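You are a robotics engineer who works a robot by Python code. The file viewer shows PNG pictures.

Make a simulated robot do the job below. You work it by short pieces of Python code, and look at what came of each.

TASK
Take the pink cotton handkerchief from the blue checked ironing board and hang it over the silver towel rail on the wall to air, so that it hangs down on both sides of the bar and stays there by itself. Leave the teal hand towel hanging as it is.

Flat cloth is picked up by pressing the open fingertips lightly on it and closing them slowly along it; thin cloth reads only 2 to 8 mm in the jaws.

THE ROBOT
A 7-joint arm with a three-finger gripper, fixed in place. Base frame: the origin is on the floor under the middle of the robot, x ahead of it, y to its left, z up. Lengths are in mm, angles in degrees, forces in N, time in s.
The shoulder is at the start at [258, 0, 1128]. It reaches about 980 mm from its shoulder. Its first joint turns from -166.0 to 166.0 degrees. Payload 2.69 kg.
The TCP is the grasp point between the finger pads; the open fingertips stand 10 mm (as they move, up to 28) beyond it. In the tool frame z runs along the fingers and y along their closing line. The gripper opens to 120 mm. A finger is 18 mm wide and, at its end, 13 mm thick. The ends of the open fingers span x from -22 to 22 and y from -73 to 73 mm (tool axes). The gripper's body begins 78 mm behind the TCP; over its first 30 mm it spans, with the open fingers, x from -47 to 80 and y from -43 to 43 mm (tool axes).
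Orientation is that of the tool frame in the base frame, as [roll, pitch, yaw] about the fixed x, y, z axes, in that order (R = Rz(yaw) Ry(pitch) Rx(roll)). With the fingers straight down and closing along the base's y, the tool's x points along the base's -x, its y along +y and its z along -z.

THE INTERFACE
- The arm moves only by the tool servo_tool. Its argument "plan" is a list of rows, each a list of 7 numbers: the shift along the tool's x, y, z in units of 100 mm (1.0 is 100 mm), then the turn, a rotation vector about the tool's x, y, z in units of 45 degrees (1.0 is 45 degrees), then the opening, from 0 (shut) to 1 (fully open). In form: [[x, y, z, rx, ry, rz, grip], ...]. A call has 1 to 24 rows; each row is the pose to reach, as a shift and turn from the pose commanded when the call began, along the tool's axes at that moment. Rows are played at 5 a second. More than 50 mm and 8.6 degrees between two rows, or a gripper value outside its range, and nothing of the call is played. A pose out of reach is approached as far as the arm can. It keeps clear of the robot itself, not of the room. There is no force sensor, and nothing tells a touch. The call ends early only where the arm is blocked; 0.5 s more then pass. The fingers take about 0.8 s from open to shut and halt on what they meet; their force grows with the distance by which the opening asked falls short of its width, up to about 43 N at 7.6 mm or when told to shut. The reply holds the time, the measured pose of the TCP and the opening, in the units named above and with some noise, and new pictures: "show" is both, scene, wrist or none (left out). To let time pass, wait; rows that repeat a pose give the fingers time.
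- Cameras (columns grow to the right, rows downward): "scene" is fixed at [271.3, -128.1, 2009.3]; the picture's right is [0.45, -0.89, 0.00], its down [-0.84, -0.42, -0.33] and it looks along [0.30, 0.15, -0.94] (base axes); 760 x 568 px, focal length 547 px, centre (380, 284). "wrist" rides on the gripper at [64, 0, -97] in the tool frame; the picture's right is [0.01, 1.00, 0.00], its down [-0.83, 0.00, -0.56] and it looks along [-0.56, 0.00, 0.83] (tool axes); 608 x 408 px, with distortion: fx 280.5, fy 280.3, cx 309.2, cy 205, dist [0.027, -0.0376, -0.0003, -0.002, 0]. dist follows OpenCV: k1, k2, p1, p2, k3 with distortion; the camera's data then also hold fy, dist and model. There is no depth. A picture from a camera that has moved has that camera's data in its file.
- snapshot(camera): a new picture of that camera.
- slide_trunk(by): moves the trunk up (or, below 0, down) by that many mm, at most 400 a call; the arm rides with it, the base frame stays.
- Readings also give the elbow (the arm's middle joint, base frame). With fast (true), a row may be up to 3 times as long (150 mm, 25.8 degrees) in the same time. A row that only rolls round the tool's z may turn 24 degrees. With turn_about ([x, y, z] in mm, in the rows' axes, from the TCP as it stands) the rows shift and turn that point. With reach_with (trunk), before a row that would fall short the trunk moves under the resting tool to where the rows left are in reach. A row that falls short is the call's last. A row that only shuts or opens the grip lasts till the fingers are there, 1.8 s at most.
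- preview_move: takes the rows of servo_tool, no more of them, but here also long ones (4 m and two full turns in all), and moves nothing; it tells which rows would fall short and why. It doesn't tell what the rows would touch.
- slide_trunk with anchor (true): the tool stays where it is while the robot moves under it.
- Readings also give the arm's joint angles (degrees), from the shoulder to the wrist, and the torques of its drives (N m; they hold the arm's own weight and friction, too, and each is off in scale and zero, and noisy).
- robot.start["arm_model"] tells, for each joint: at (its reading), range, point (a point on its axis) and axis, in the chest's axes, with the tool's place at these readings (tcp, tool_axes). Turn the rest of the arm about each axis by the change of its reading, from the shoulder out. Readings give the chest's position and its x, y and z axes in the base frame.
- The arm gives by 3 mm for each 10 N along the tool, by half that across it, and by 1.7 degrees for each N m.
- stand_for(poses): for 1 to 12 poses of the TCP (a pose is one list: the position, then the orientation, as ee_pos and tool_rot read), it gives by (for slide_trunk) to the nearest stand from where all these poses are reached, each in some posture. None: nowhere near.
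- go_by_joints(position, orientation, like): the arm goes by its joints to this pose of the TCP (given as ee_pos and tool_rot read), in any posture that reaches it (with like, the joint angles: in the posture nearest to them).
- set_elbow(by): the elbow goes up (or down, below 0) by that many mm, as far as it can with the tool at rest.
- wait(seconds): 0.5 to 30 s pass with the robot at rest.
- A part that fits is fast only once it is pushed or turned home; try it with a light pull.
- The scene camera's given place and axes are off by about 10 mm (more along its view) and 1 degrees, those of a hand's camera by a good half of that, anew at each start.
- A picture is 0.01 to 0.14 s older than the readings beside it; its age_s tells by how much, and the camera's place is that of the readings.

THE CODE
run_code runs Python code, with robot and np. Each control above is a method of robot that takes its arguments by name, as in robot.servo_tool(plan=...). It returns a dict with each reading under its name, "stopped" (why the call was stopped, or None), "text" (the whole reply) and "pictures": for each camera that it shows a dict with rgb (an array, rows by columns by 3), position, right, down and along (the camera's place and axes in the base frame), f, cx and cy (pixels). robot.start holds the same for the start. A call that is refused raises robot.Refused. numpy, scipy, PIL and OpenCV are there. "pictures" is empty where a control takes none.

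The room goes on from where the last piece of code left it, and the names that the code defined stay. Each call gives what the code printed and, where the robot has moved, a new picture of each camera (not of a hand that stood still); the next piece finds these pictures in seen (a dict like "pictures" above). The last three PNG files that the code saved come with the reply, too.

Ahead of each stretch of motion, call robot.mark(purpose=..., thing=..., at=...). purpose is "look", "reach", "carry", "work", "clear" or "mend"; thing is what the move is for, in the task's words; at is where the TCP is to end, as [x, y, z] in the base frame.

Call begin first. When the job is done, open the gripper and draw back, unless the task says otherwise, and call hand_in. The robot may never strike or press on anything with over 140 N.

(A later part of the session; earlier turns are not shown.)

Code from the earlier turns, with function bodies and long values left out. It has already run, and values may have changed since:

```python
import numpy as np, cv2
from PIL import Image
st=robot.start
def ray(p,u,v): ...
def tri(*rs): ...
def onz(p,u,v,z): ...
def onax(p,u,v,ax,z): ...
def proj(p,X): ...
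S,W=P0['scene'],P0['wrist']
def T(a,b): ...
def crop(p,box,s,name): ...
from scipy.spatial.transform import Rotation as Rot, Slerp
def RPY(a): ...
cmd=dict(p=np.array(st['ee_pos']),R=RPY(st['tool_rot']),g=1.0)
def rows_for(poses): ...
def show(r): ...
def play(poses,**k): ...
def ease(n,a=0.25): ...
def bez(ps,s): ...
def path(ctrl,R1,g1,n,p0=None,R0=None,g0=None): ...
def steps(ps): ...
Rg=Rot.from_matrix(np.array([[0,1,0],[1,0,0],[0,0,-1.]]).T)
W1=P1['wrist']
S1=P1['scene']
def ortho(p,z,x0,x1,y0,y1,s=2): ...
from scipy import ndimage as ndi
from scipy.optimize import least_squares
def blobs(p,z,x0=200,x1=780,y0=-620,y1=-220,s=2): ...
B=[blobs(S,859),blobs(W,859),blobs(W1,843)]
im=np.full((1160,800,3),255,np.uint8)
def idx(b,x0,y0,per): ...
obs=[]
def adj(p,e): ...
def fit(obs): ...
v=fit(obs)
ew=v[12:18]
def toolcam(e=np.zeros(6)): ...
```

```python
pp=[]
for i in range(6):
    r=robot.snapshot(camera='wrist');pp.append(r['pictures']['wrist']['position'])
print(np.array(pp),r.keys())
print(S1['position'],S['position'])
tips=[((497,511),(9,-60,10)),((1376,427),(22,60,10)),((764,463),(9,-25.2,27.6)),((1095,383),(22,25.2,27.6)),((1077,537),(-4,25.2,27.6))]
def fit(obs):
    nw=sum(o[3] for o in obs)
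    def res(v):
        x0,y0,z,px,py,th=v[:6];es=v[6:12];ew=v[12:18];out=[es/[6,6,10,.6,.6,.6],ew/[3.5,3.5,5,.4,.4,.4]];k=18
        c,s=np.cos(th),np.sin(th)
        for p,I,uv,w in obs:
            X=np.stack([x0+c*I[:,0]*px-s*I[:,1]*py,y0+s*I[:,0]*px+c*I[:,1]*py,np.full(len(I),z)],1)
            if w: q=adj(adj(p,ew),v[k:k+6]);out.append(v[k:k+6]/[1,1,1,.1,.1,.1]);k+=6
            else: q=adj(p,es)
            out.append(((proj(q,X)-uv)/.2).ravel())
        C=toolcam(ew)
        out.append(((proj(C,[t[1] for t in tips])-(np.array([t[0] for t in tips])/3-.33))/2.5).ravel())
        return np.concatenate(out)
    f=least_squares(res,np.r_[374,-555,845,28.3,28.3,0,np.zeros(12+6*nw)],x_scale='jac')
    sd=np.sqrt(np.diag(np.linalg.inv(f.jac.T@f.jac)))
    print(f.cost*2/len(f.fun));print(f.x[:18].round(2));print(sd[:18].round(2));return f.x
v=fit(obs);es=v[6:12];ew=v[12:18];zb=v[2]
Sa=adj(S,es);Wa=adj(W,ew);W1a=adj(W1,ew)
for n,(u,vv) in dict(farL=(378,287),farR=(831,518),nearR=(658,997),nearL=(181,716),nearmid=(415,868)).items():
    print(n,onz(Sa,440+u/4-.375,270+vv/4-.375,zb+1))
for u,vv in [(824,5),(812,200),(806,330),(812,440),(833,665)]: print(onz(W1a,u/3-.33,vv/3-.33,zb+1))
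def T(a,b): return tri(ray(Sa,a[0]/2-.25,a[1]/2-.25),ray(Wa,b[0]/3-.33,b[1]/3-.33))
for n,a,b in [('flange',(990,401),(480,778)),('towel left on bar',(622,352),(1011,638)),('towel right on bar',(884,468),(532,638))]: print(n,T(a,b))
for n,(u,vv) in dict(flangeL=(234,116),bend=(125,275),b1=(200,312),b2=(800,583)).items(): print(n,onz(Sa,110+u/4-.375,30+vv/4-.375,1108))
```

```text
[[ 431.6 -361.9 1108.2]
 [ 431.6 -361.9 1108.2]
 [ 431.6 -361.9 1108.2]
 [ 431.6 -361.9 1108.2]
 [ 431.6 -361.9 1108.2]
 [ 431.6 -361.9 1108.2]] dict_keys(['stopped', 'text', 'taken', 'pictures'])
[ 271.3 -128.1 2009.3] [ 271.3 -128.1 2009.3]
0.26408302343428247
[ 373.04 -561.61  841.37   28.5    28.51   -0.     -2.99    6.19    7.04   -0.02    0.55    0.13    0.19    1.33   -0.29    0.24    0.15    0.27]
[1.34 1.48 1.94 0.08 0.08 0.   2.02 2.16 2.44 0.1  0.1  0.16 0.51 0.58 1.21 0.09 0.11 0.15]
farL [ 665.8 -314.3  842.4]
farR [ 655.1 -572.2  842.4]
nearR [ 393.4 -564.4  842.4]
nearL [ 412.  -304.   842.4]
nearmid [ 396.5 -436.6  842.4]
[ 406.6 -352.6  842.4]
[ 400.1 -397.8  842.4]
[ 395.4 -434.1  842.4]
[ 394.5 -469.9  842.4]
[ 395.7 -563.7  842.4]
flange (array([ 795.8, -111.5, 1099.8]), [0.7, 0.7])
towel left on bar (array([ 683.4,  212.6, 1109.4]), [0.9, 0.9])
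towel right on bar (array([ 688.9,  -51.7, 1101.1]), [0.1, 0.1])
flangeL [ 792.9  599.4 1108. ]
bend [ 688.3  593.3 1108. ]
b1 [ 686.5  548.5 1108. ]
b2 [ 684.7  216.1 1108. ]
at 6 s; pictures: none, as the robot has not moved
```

```python
C=toolcam(ew)
for x in (22,24,26):
    print(x,[onax(C,u/3-.33,vv/3-.33,0,x) for u,vv in [(1785,632),(1310,533),(1627,1180)]])
for x in (9,11,13):
    print(x,[onax(C,u/3-.33,vv/3-.33,0,x) for u,vv in [(125,752),(570,637)]])
```

```text
22 [array([ 22. ,  75.1, -38.2]), array([ 22. ,  39.7, -20.3]), array([ 22. ,  31.2, -80.9])]
24 [array([ 24. ,  71.4, -41.1]), array([ 24. ,  37.7, -24.1]), array([ 24. ,  29.7, -81.7])]
26 [array([ 26. ,  67.8, -44. ]), array([ 26. ,  35.8, -27.8]), array([ 26. ,  28.1, -82.5])]
9 [array([  9. , -73.9, -39.2]), array([  9. , -39.1, -20.5])]
11 [array([ 11. , -71.1, -41.4]), array([ 11. , -37.6, -23.4])]
13 [array([ 13. , -68.4, -43.6]), array([ 13. , -36.2, -26.2])]
at 6 s; pictures: none, as the robot has not moved
```

```python
cmd['p']=cmd['p']+np.array([-2.4,-0.8,2.4])   # my book-keeping of the commanded pose, matched to the readings
Rg2=Rot.from_euler('z',-3,degrees=True)*Rg
robot.mark(purpose="reach",thing="pink cotton handkerchief",at=[431,-435,869])
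p0=cmd['p'].copy();tg=np.array([431,-435,869.5])
ss=[.10,.28,.50,.70,.84,.93,.975,1]
sl=Slerp([0,1],Rot.concatenate([cmd['R'],Rg2]))
ps=[(np.r_[p0[:2]+(tg-p0)[:2]*min(1,s*1.2),p0[2]+(tg-p0)[2]*s],sl(min(1,s*1.2)),0.42) for s in ss]
print(steps(ps));r2=play(ps)
```

```text
(np.float64(31.534510226099787), np.float64(0.7920000000000111))
{'stopped': None, 'time': 7.9, 'ee_pos': [431.8, -435.0, 870.2], 'tool_rot': [-179.9, -0.2, 87.0], 'opening': 50.3, 'joint angles': [43.6, 44.8, -31.7, 114.0, 42.5, 33.2, -11.9], 'joint torques': [0.48, -17.19, -1.71, -4.97, 0.14, -0.33, 0.13], 'elbow': [461.3, -220.1, 1382.9]}
at 8 s; pictures: scene, wrist
```

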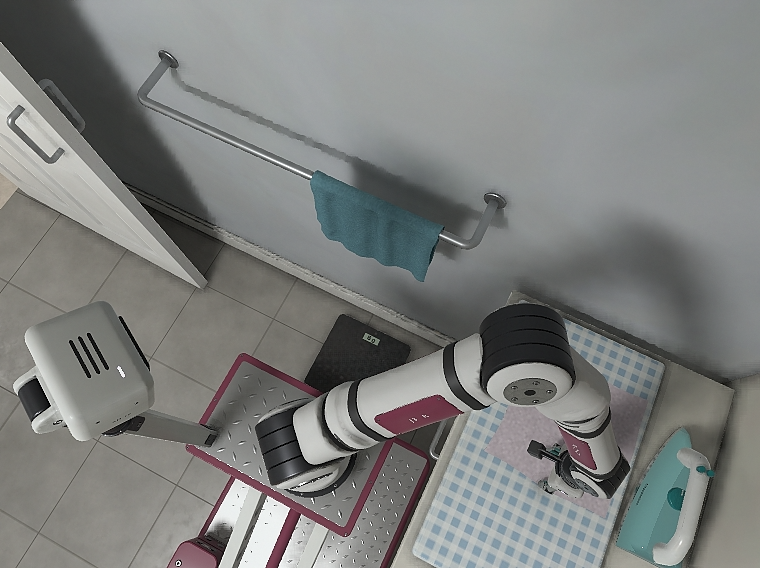

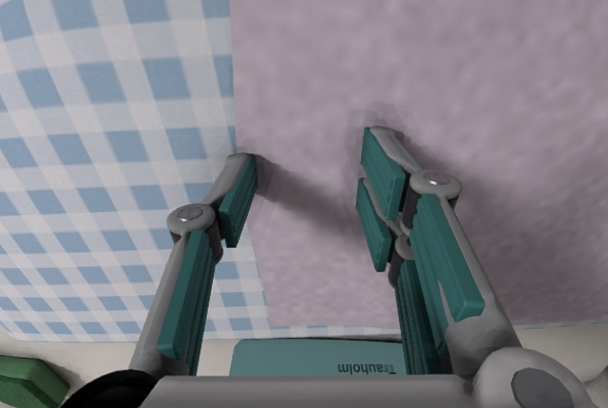

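```python
W2=seen['wrist']
b=blobs(W2,841.4)
print(len(b));I=idx(b,372.5,-561,28.5);print(np.c_[b,I].round(1))
obs2=obs+[(W2,I,proj(W2,b),True)]
v=fit(obs2);print(v[18:].reshape(-1,6).round(2))
q=adj(adj(W2,v[12:18]),v[-6:]);print(q['position'],toolcam(v[12:18])['position'])
crop(W2,(170,70,470,290),5,'a.png')
```

```text
21
[[ 374.8 -389.7  841.4    0.     6. ]
 [ 374.9 -417.6  841.4    0.     5. ]
 [ 376.2 -530.   841.4    0.     1. ]
 [ 374.8 -557.8  841.4    0.     0. ]
 [ 347.2 -389.8  841.4   -1.     6. ]
 [ 347.1 -417.7  841.4   -1.     5. ]
 [ 347.1 -445.9  841.4   -1.     4. ]
 [ 319.1 -445.9  841.4   -2.     4. ]
 [ 319.1 -474.1  841.4   -2.     3. ]
 [ 319.1 -501.7  841.4   -2.     2. ]
 [ 319.  -417.7  841.4   -2.     5. ]
 [ 290.7 -446.   841.4   -3.     4. ]
 [ 290.7 -474.   841.4   -3.     3. ]
 [ 290.7 -501.8  841.4   -3.     2. ]
 [ 290.6 -529.9  841.4   -3.     1. ]
 [ 290.5 -558.1  841.4   -3.     0. ]
 [ 262.4 -501.8  841.4   -4.     2. ]
 [ 262.3 -530.   841.4   -4.     1. ]
 [ 262.5 -558.3  841.4   -4.     0. ]
 [ 234.5 -530.4  841.4   -5.     1. ]
 [ 234.5 -558.6  841.4   -5.     0. ]]
0.6103313094086815
[ 373.55 -562.04  840.07   28.56   28.54   -0.     -2.16    6.85    5.81    0.04    0.51    0.14    0.32    1.19   -0.15    0.17    0.12    0.26]
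[1.06 1.14 1.58 0.06 0.06 0.   1.96 2.12 2.25 0.09 0.1  0.15 0.49 0.56 1.2  0.07 0.1  0.13]
[[ 0.39 -0.12  0.02  0.02  0.08  0.05]
 [ 0.72 -0.04  0.55  0.08  0.02 -0.01]
 [-0.45  0.48 -0.5  -0.09 -0.08 -0.02]]
[ 434.11750833 -372.31859133  967.96513617] [ 62.69930619   0.23359928 -96.98531634]
at 8 s; pictures: a.png
```

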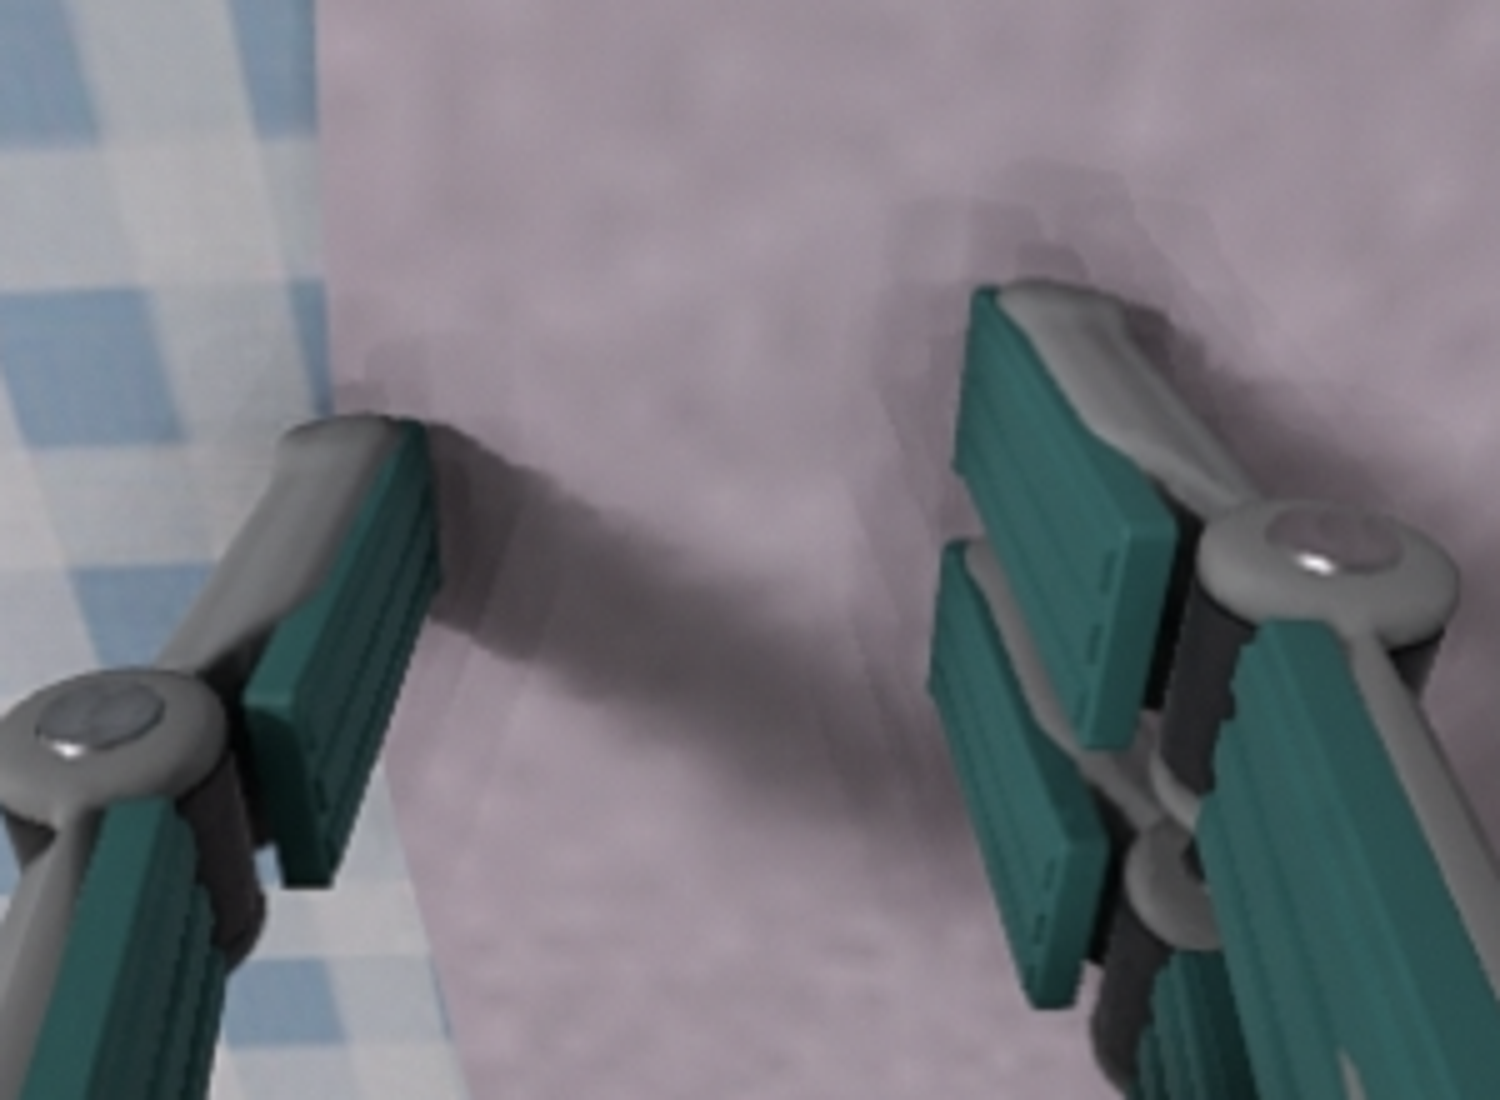

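```python
robot.mark(purpose="reach",thing="pink cotton handkerchief",at=[431,-435,865])
p=cmd['p'].copy()
ps=[(p+[0,0,-3],Rg2,.42),(p+[0,0,-4.5],Rg2,.42)]
for g in np.linspace(.42,0,11)[1:]:
    ps.append((p+[0,0,-4.5-(1.0 if g<.1 else 0)],Rg2,g))
ps.append((p+[0,0,-5.5],Rg2,0))
r3=play(ps)
```

```text
{'stopped': None, 'time': 15.6, 'ee_pos': [431.9, -435.7, 869.4], 'tool_rot': [-180.0, 0.2, 86.9], 'opening': 6.1, 'joint angles': [43.3, 45.0, -32.4, 114.1, 43.6, 33.3, -12.7], 'joint torques': [0.06, -13.12, -0.37, -2.49, 0.08, -0.15, 0.06], 'elbow': [460.9, -220.8, 1379.7]}
at 16 s; pictures: scene, wrist
```

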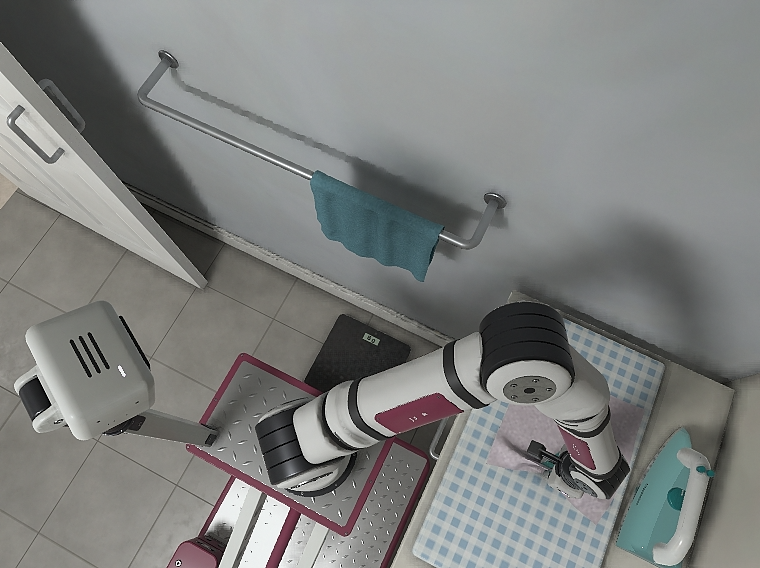

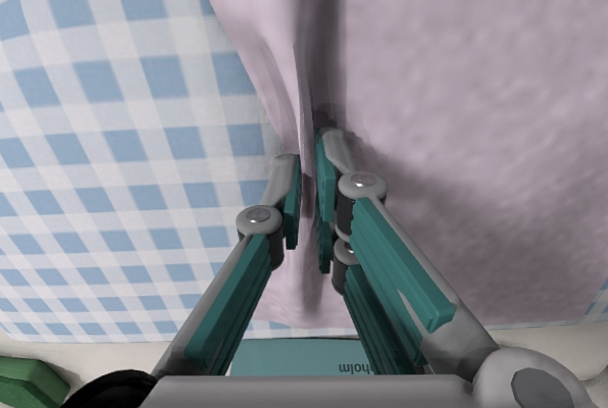

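```python
robot.mark(purpose="carry",thing="pink cotton handkerchief",at=[500,-380,1180])
ps=path([(435,-435,950),(510,-435,1050),(500,-380,1180)],Rg,0,14)
print(steps(ps));r4=play(ps)
```

```text
(np.float64(30.76222700823733), np.float64(0.27712609970675933))
{'stopped': None, 'time': 18.7, 'ee_pos': [500.7, -379.3, 1179.9], 'tool_rot': [-179.7, 0.0, 90.0], 'opening': 6.1, 'joint angles': [13.2, 16.6, -53.9, 100.4, 13.9, 70.2, 19.2], 'joint torques': [0.91, -11.73, -1.0, -8.96, 0.02, 0.06, 0.16], 'elbow': [381.6, -61.9, 1500.7]}
at 19 s; pictures: scene, wrist
```

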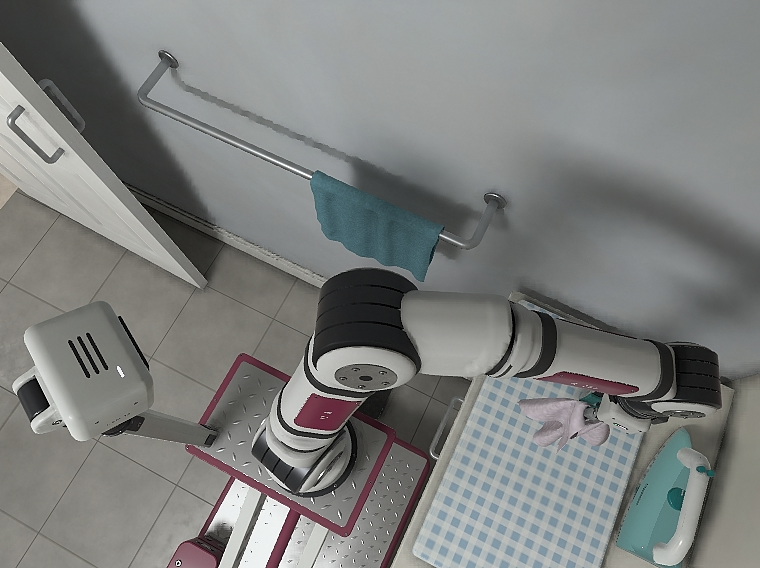

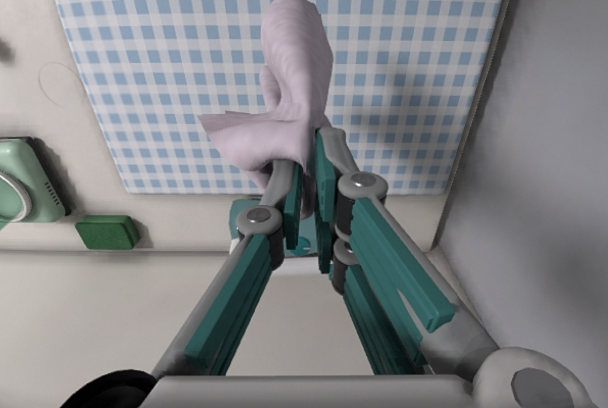

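```python
P4=dict(seen);S4=adj(P4['scene'],v[6:12]);W4=adj(P4['wrist'],v[12:18]);es=v[6:12].copy();ew=v[12:18].copy()
crop(S4,(500,360,660,480),8,'a.png');crop(W4,(170,0,410,240),5,'b.png')
print(proj(S4,[[500,-380,1152],[500,-380,1050],[500,-380,950],[500,-380,900]]))
print(proj(W4,[[500,-380,1152],[500,-380,1050],[500,-380,950],[500,-380,900]]))
```

```text
[[590.97607699 408.25567954]
 [568.75683118 415.29429908]
 [551.01504228 420.91454844]
 [543.31270583 423.35449695]]
[[305.45771551 171.43366333]
 [306.90632768 112.81407027]
 [307.53330086  86.77913574]
 [307.73265938  78.42359823]]
at 19 s; pictures: a.png, b.png
```

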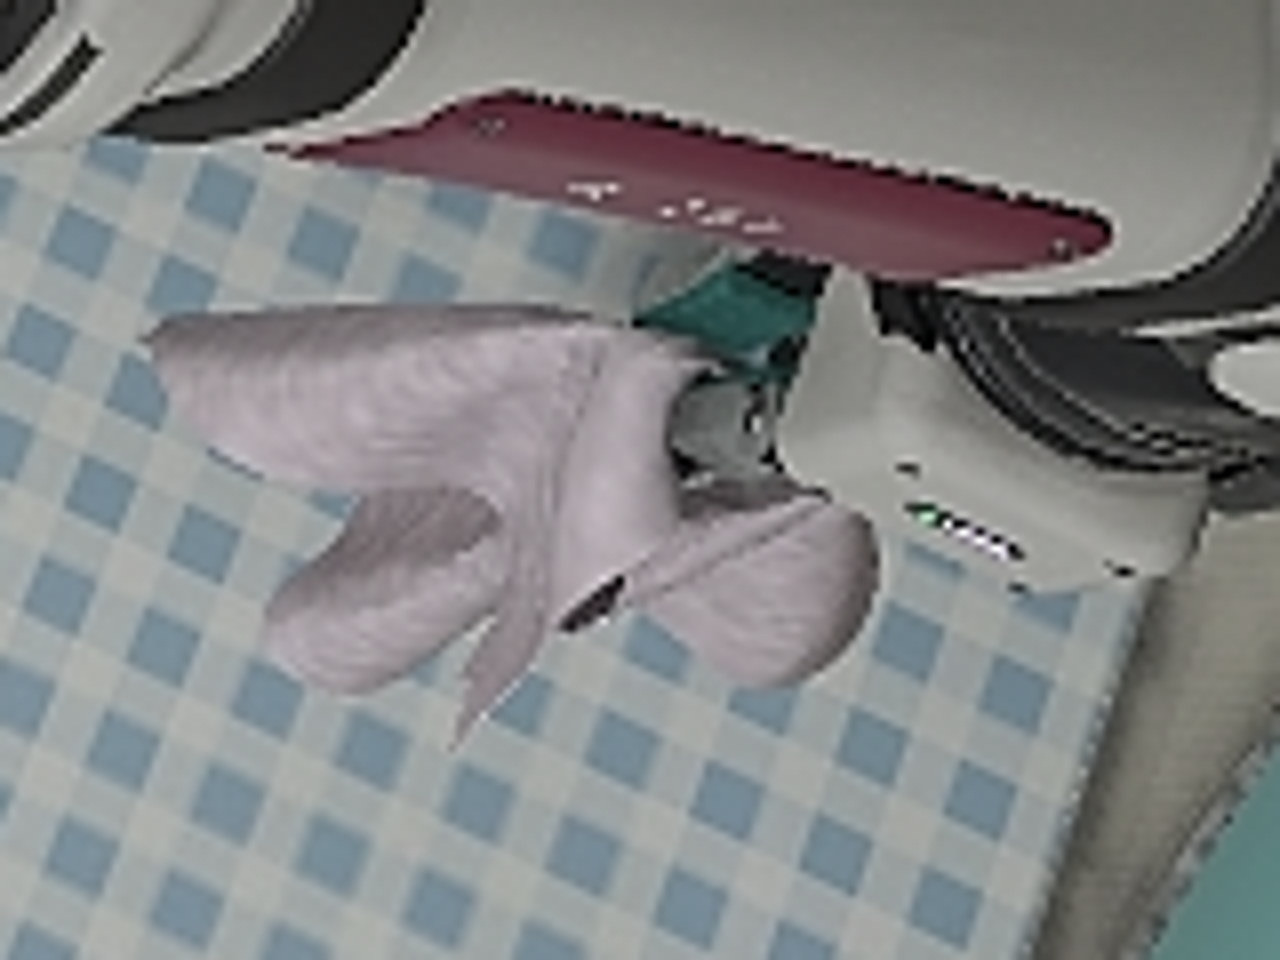

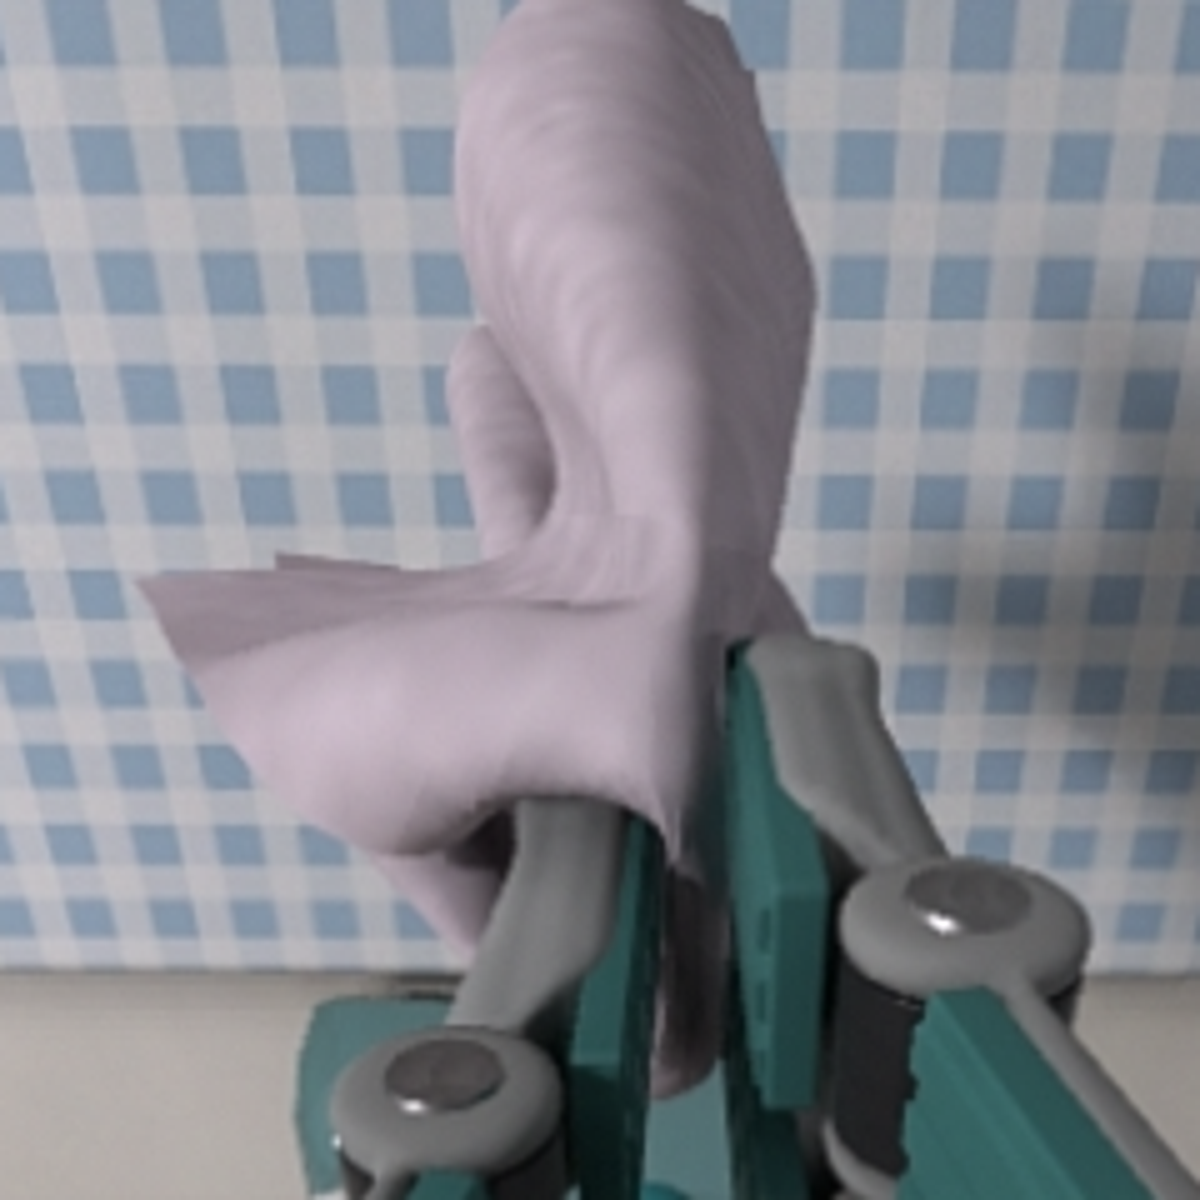

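```python
def T4(a,b): return tri(ray(S4,500+a[0]/8-.44,360+a[1]/8-.44),ray(W4,170+b[0]/5-.4,b[1]/5-.4))
for n,a,b in [('corner',(452,750),(138,580)),('corner alt',(452,750),(277,555)),('c2',(560,630),(277,555)),('c2b',(560,630),(205,678)),('bottom lobe',(268,620),(470,335)),('side',(148,342),(700,5)),('side2',(165,385),(530,0))]:
    print(n,T4(a,b))
def Rt(t): return Rot.from_euler('y',-t,degrees=True)*Rg
print(Rt(30).as_matrix().round(2))
def tcp(tip,t): return np.array(tip,float)-Rt(t).apply([0,0,27])
def pose(tip,t): return [*map(float,tcp(tip,t)),*map(float,Rt(t).as_euler('xyz',degrees=True))]
for t in (20,30,40):
    print(t,robot.stand_for(poses=[pose((740,400,1370),t),pose((735,400,1200),t),pose((620,400,1150),t+15),pose((640,400,1030),70)])['text'])
```

```text
corner (array([ 426. , -373. , 1083.5]), [0.0, 0.0])
corner alt (array([ 433.1, -382.4, 1042.2]), [1.6, 1.6])
c2 (array([ 452.1, -370.1, 1108.9]), [7.2, 7.2])
c2b (array([ 448.3, -371.5, 1127.7]), [0.8, 0.8])
bottom lobe (array([ 455.7, -358.6,  959.9]), [0.6, 0.6])
side (array([ 500.8, -306.4,  973. ]), [1.9, 1.9])
side2 (array([ 478.8, -305.7, 1029.9]), [1.4, 1.4])
[[ 0.    0.87  0.5 ]
 [ 1.    0.    0.  ]
 [ 0.    0.5  -0.87]]
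20 by: None
30 by: 100.0
40 by: 100.0
at 22 s; pictures: scene, wrist
```

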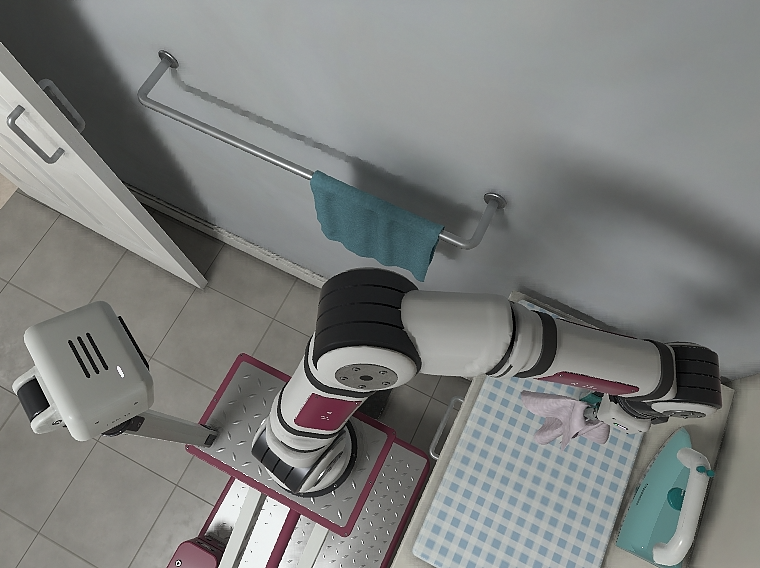

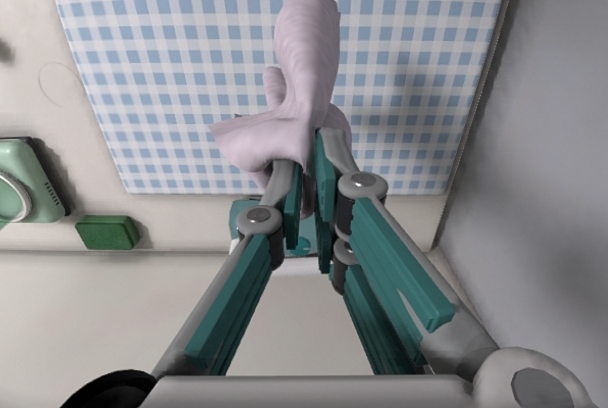

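```python
Y=395
for t in (30,35,40,45):
    end=tcp((752,Y,1372),t)
    ps=path([(520,-200,1330),(540,330,1430),end],Rt(t),0,24)
    print(t,steps(ps),robot.preview_move(plan=rows_for(ps))['text'])
    ps2=ps[3::4]+[(tcp(a,b),Rt(b),0) for a,b in [((745,Y,1290),t),((715,Y,1210),t),((650,Y,1195),t+3),((600,Y,1130),48),((640,Y,1045),50),((540,Y,1080),50)]]
    print(robot.preview_move(plan=rows_for(ps2))['text'])
```

```text
30 (np.float64(47.901209051076115), np.float64(1.6265060240963882)) every row is in reach
would fall short: row 10, 11, 12 (row 10: the arm would meet the robot's body; short by 66.0 mm and 12.0 degrees; another posture of the arm reaches the last pose; with reach_with the robot looks for a place from which the rows are in reach)
35 (np.float64(47.84092206218026), np.float64(1.8975903614457852)) every row is in reach
would fall short: row 10, 11, 12 (row 10: the arm would meet the robot's body; short by 81.0 mm and 9.0 degrees; another posture of the arm reaches the last pose; with reach_with the robot looks for a place from which the rows are in reach)
40 (np.float64(47.78387486338624), np.float64(2.168674698795185)) every row is in reach
would fall short: row 9, 10, 11, 12 (row 9: the arm would meet the robot's body; short by 24.0 mm and 1.0 degrees; another posture of the arm reaches the last pose; with reach_with the robot looks for a place from which the rows are in reach)
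45 (np.float64(47.730556341885666), np.float64(2.4397590361445882)) every row is in reach
would fall short: row 9, 10, 11, 12 (row 9: the arm would meet the robot's body; short by 61.0 mm and 3.0 degrees; another posture of the arm reaches the last pose; with reach_with the robot looks for a place from which the rows are in reach)
at 22 s; pictures: scene, wrist
```

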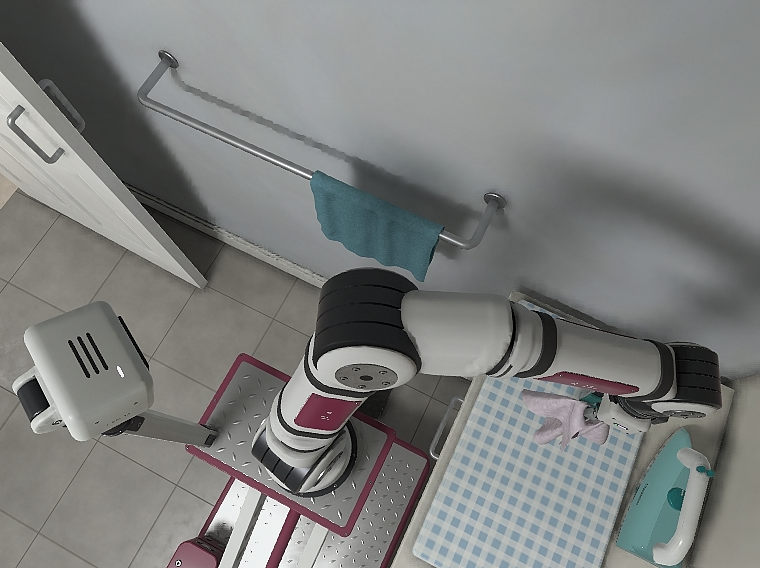

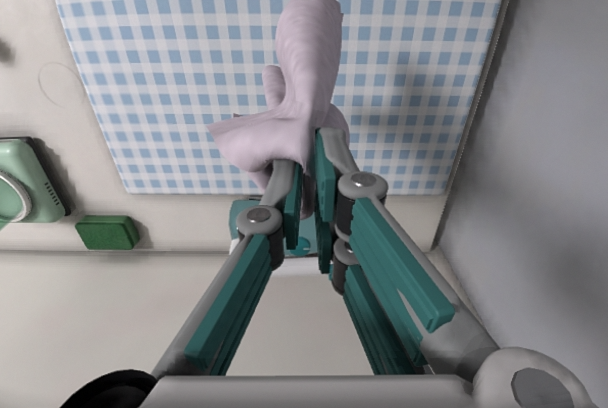

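```python
Sa=adj(S1,es)
print(onz(Sa,212,436,975),onz(Sa,305,467,975))
for z in (1200,1300,1350,1400,1450,1500): print(z,onz(Sa,110,420,z),onz(Sa,85,365,z))
for Y in (395,370):
  for t,t2 in ((30,30),(25,25),(20,20),(25,15)):
    end=tcp((752,Y,1372),t)
    ps=path([(520,-200,1330),(540,330,1430),end],Rt(t),0,24)
    ps2=ps[3::4]+[(tcp(a,b),Rt(b),0) for a,b in [((745,Y,1290),t),((715,Y,1210),t),((650,Y,1195),t),((600,Y,1130),t2),((632,Y,1050),t2),((570,Y,1090),t2),((550,Y,1180),t2)]]
    print(Y,t,t2,robot.preview_move(plan=rows_for(ps2))['text'])
```

```text
[197.4 168.  975. ] [225.1  -8.5 975. ]
1200 [ 167.2  244.8 1200. ] [ 216.  324. 1200.]
1300 [ 179.5  198.2 1300. ] [ 222.3  267.6 1300. ]
1350 [ 185.7  175.  1350. ] [ 225.4  239.4 1350. ]
1400 [ 191.9  151.7 1400. ] [ 228.6  211.2 1400. ]
1450 [ 198.1  128.4 1450. ] [ 231.7  183.  1450. ]
1500 [ 204.3  105.2 1500. ] [ 234.8  154.8 1500. ]
395 30 30 would fall short: row 11, 12, 13 (row 11: the arm would meet the robot's body; short by 74.0 mm and 0.0 degrees; another posture of the arm reaches the last pose; with reach_with the robot looks for a place from which the rows are in reach)
395 25 25 would fall short: row 12 (row 12: the arm would meet the robot's body; short by 5.0 mm and 0.0 degrees; another posture of the arm reaches the last pose; with reach_with the robot looks for a place from which the rows are in reach)
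395 20 20 would fall short: row 6 (row 6: the arm is stretched; short by 8.0 mm and 0.0 degrees; another posture of the arm reaches the last pose; with reach_with the robot looks for a place from which the rows are in reach)
395 25 15 every row is in reach
370 30 30 would fall short: row 11, 12, 13 (row 11: the arm would meet the robot's body; short by 58.0 mm and 0.0 degrees; another posture of the arm reaches the last pose; with reach_with the robot looks for a place from which the rows are in reach)
370 25 25 every row is in reach
370 20 20 every row is in reach
370 25 15 every row is in reach
at 22 s; pictures: scene, wrist
```

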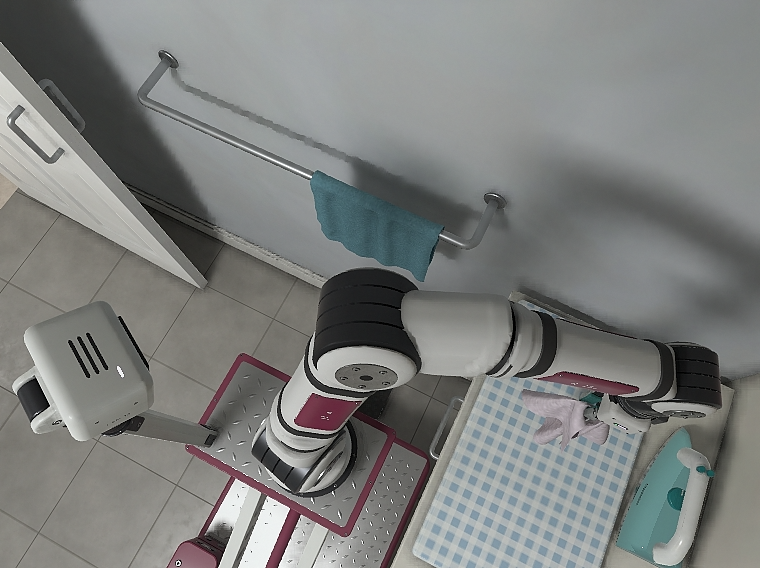

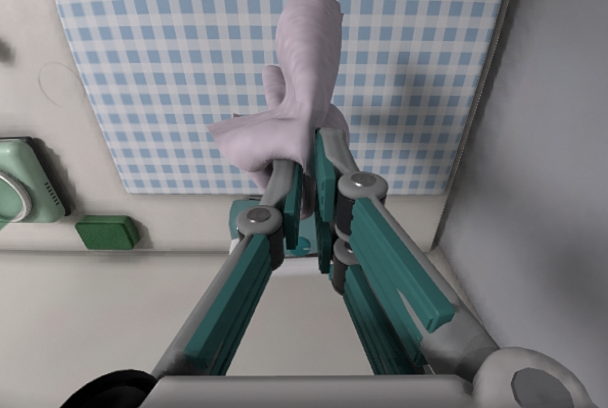

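```python
Y=385;t=25;t2=18
end=tcp((750,Y,1372),t)
def ease(n,a=0.25,b=0.35):
    t=(np.arange(n)+.5)/n; v=np.minimum(1,np.minimum(t/a,(1-t)/b))+.05; s=np.cumsum(v);return s/s[-1]
ps=path([(520,-200,1330),(560,300,1430),end],Rt(t),0,24)
print(steps(ps))
ps2=ps[3::4]+[(tcp(a,b),Rt(b),0) for a,b in [((745,Y,1290),t),((715,Y,1210),t),((650,Y,1195),22),((600,Y,1130),t2),((630,Y,1050),t2),((570,Y,1090),t2),((550,Y,1180),t2)]]
tx=robot.preview_move(plan=rows_for(ps2))['text'];print(tx)
if steps(ps)[0]<50 and tx.startswith('every'):
    robot.mark(purpose="carry",thing="pink cotton handkerchief",at=[float(x) for x in end.round()])
    r5=play(ps)
```

```text
(np.float64(50.55692612506515), np.float64(1.4575621364357527))
every row is in reach
at 22 s; pictures: scene, wrist
```

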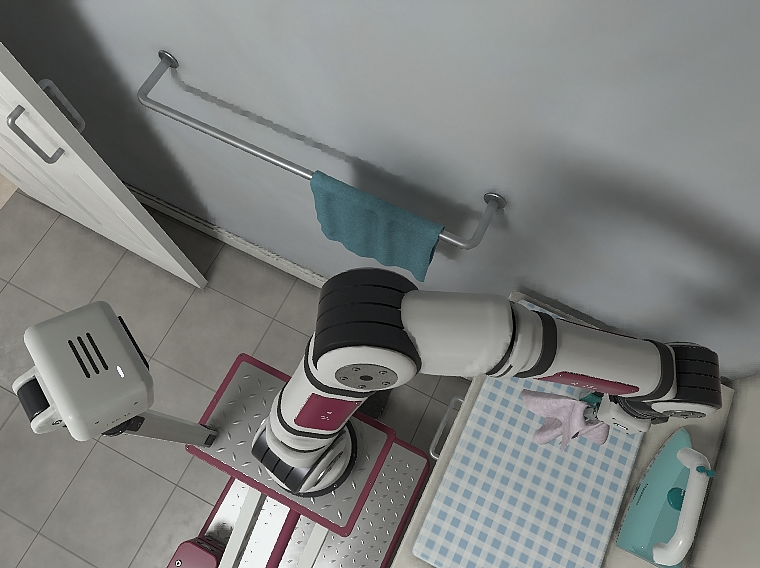

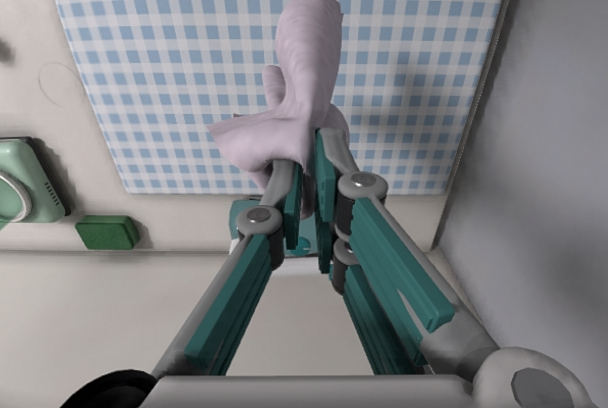

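```python
def ease(n,a=0.2,b=0.32):
    t=(np.arange(n)+.5)/n; v=np.minimum(1,np.minimum(t/a,(1-t)/b))+.05; s=np.cumsum(v);return s/s[-1]
ps=path([(520,-200,1330),(560,300,1430),end],Rt(t),0,24)
print(steps(ps))
robot.mark(purpose="carry",thing="pink cotton handkerchief",at=[float(x) for x in end.round()])
r5=play(ps)
```

```text
(np.float64(47.995269219504955), np.float64(1.383703052932136))
{'stopped': None, 'time': 28.2, 'ee_pos': [739.9, 384.6, 1394.8], 'tool_rot': [155.2, 0.3, 89.9], 'opening': 6.1, 'joint angles': [-35.8, 31.7, 23.9, 37.5, -32.7, 96.1, 136.5], 'joint torques': [0.46, -21.03, 2.74, -8.42, -0.58, -0.47, 0.16], 'elbow': [441.6, 150.3, 1442.3]}
at 28 s; pictures: scene, wrist
```

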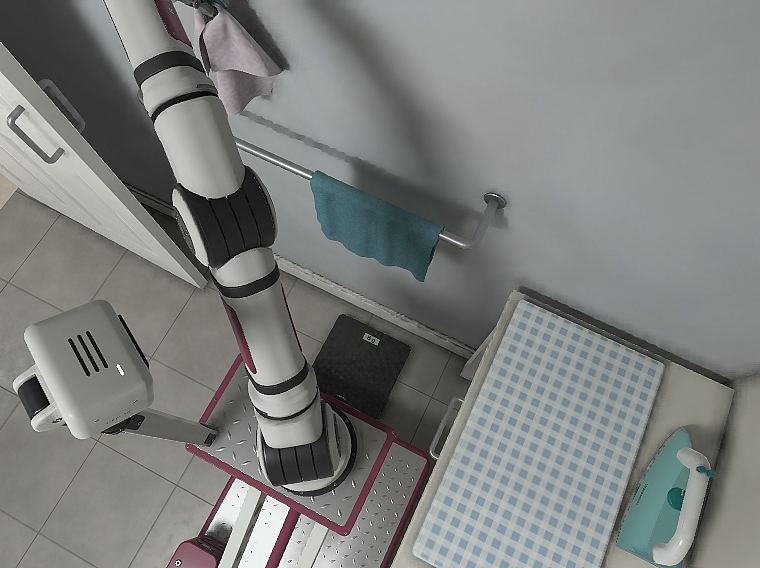

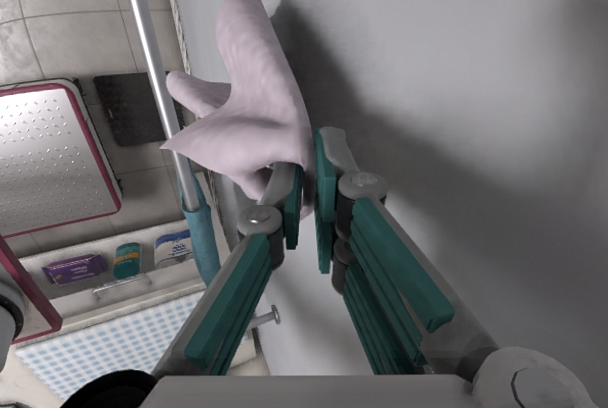

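```python
W5=adj(robot.snapshot(camera='wrist')['pictures']['wrist'],ew);S5=adj(robot.snapshot(camera='scene')['pictures']['scene'],es)
crop(W5,(100,0,400,300),4,'a.png');crop(S5,(160,0,340,190),6,'b.png')
# bar: intersect the planes seen by the cameras
def plane(p,a,b):
    o,d1=ray(p,*a);_,d2=ray(p,*b);n=np.cross(d1,d2);n/=np.linalg.norm(n);return n,n@o
g=W5['rgb'].astype(float).mean(2)
Wa=adj(W,ew);Sa=adj(S1,es)
pl=[plane(W5,(140,2),(192,205)),plane(Sa,(110+200/4-.375,30+312/4-.375),(110+800/4-.375,30+583/4-.375)),plane(Wa,(340,212.6),(432,212.6))]
for y in (250,385,500):
    A=np.array([[n[0],n[2]] for n,d in pl]);b=np.array([d-n[1]*y for n,d in pl]);x=np.linalg.lstsq(A,b,rcond=None)[0];print(y,x,A@x-b)
print(tri(ray(W5,275,314),ray(Sa,495,200.3),ray(Wa,159.7,259)))
```

```text
250 [ 690.3755548 1099.035427 ] [ 0.12460889 -0.41868294 -0.31162215]
385 [ 692.11395049 1096.31304692] [ 0.03522737 -0.11836315 -0.08809668]
500 [ 693.59480608 1093.99398241] [-0.04091244  0.13746482  0.1023139 ]
(array([ 798. , -112.1, 1096.5]), [2.3, 0.1, 2.2])
at 31 s; pictures: a.png, b.png
```

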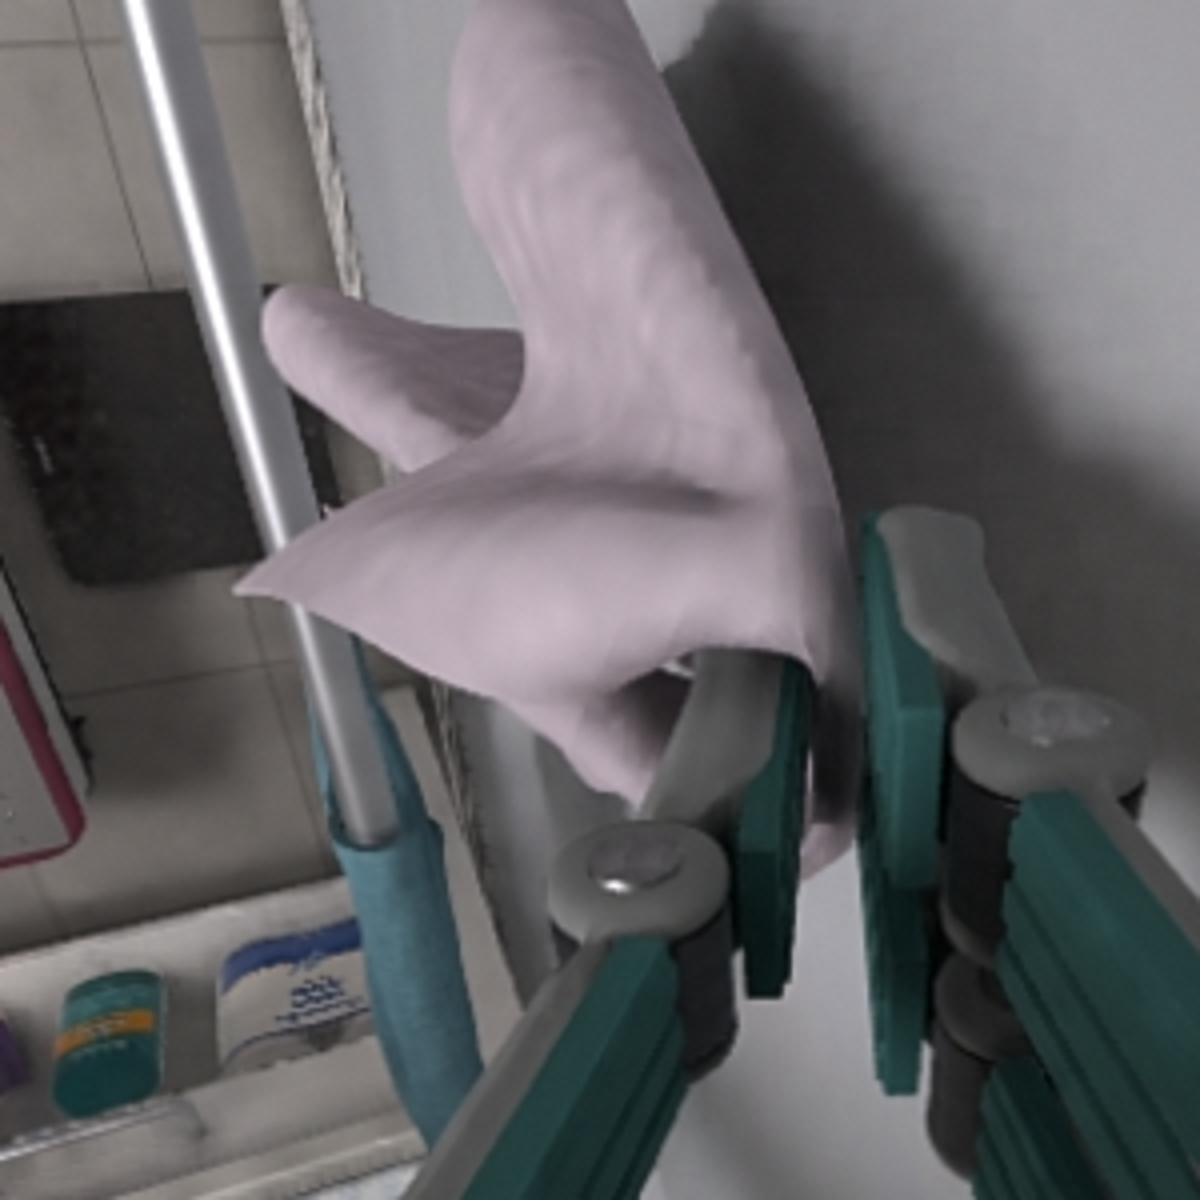

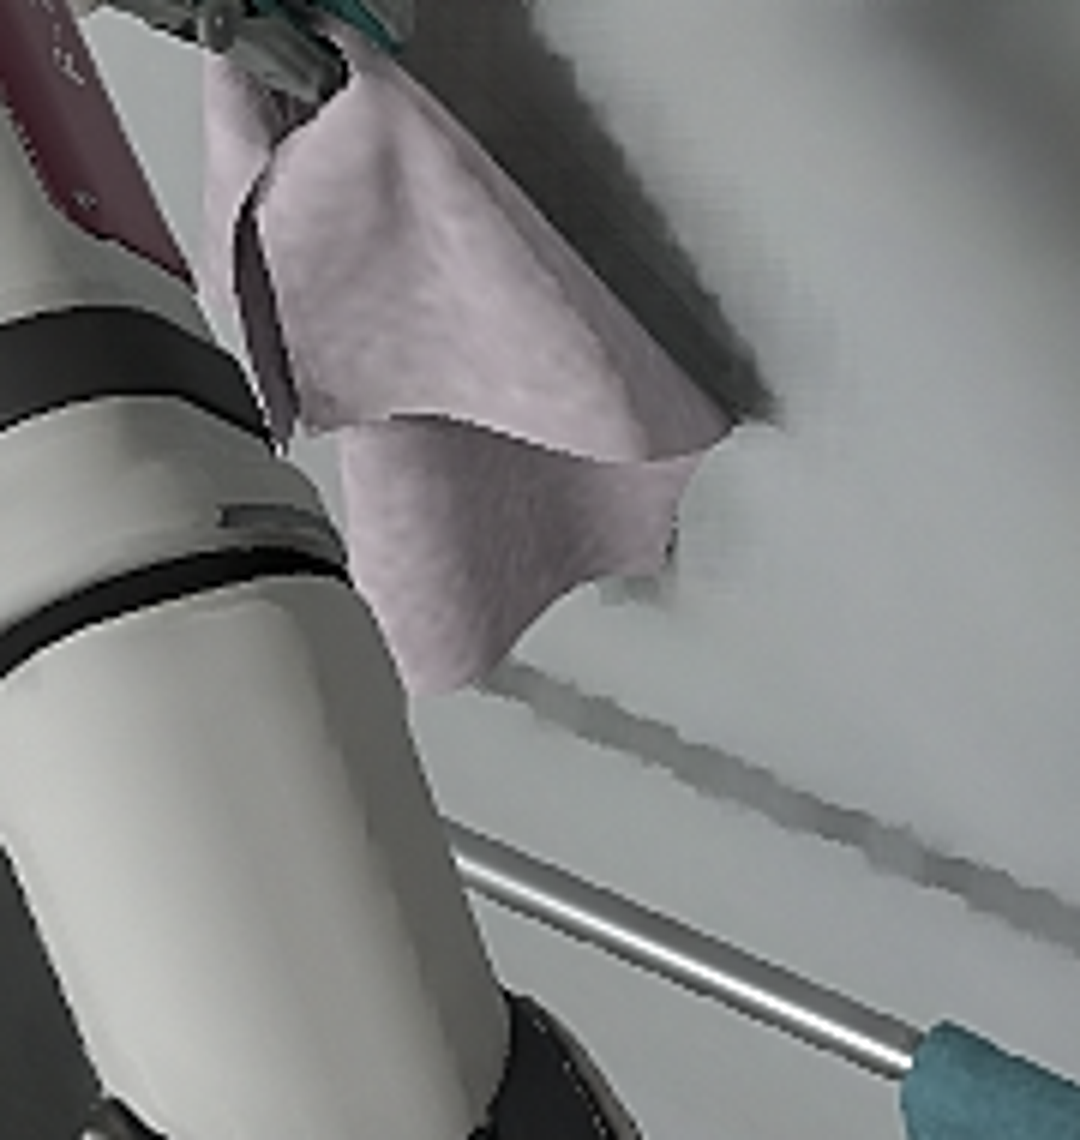

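```python
def T5(a,b): return tri(ray(S5,160+a[0]/6-.42,a[1]/6-.42),ray(W5,100+b[0]/4-.375,b[1]/4-.375))
print(T5((425,690),(265,320)),T5((282,455),(235,590)),T5((303,432),(322,510)))
print(onax(S5,160+735/6,425/6,0,775),onax(S5,160+665/6,565/6,0,785),onax(S5,160+665/6,565/6,0,765))
```

```text
(array([ 704.6,  393.1, 1155.2]), [6.6, 6.6]) (array([ 685.6,  379.6, 1290.5]), [0.4, 0.4]) (array([ 701.1,  386.7, 1279.1]), [0.5, 0.5])
[ 775.   299.2 1250. ] [ 785.   348.1 1151.6] [ 765.   329.7 1184.4]
at 31 s; pictures: none, as the robot has not moved
```

```python
from scipy.interpolate import CubicSpline
def curve(way,n,a=.25,b=.3):
    # way: (tip x, tip z, tilt, grip)
    w=np.array(way,float);d=np.r_[0,np.cumsum(np.linalg.norm(np.diff(w[:,:2],axis=0),axis=1))]
    cs=CubicSpline(d,w[:,:3],bc_type='natural');out=[]
    for s in ease(n,a,b):
        x,z,tt=cs(s*d[-1]);out.append((tcp((x,Y,z),tt),Rt(tt),float(np.interp(s*d[-1],d,w[:,3]))))
    return out
ps=curve([(750,1372,25,0),(762,1330,25,0),(758,1282,25,0),(725,1245,24,0),(675,1212,22,0)],14)
print(steps(ps),[q[0].round() for q in ps])
tx=robot.preview_move(plan=rows_for(ps))['text'];print(tx)
if tx.startswith('every'):
    robot.mark(purpose="carry",thing="pink cotton handkerchief",at=[float(x) for x in ps[-1][0].round()])
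    r6=play(ps)
```

```text
(np.float64(19.937878419434856), np.float64(0.6041301683521835)) [array([ 740.,  385., 1393.]), array([ 743.,  385., 1385.]), array([ 747.,  385., 1371.]), array([ 751.,  385., 1352.]), array([ 752.,  385., 1332.]), array([ 749.,  385., 1313.]), array([ 741.,  385., 1296.]), array([ 728.,  385., 1281.]), array([ 713.,  385., 1269.]), array([ 697.,  385., 1257.]), array([ 684.,  385., 1249.]), array([ 674.,  385., 1242.]), array([ 667.,  385., 1239.]), array([ 665.,  385., 1237.])]
every row is in reach
{'stopped': None, 'time': 34.5, 'ee_pos': [665.0, 385.9, 1235.6], 'tool_rot': [157.8, 0.3, 89.8], 'opening': 6.1, 'joint angles': [-32.7, 18.0, 23.6, 85.5, -27.6, 67.0, 153.2], 'joint torques': [0.51, -17.23, 2.64, -9.71, -0.59, -0.25, 0.1], 'elbow': [380.2, 98.0, 1487.9]}
at 35 s; pictures: scene, wrist
```

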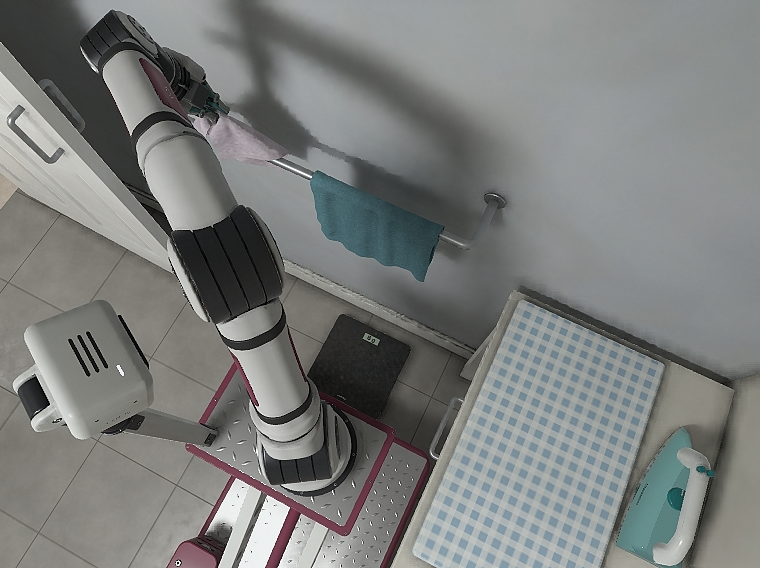

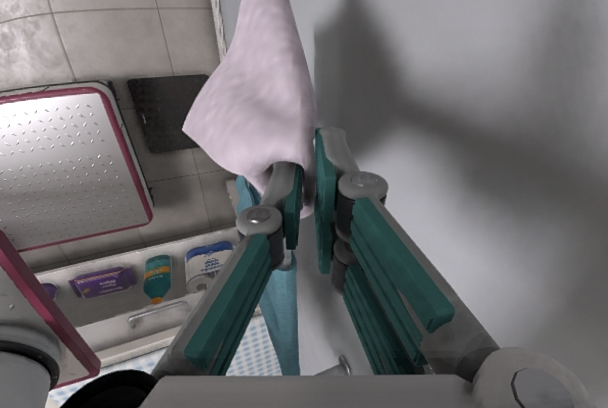

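```python
W6=adj(seen['wrist'],ew);S6=adj(seen['scene'],es)
crop(W6,(100,0,400,300),4,'a.png');crop(S6,(160,60,340,220),6,'b.png')
print(proj(W6,[[691,y,1098] for y in (215,260,300,385,450)]))
ps=curve([(675,1212,22,0),(632,1185,21,0),(600,1140,20,0),(597,1090,19,0),(630,1042,19,0)],12)
pr=ps+[(tcp(a,b),Rt(b),.4) for a,b in [((600,Y,1060),18),((570,Y,1120),15),((560,Y,1220),12)]]
print(steps(ps),robot.preview_move(plan=rows_for(pr))['text'])
```

```text
[[285.39447027 259.88733705]
 [283.45005906 229.40916465]
 [281.3971093  197.71062335]
 [275.53440091 109.59367085]
 [269.0017504   12.69429002]]
(np.float64(24.661555917274153), np.float64(0.538774717247063)) every row is in reach
at 36 s; pictures: scene, wrist, a.png, b.png
```

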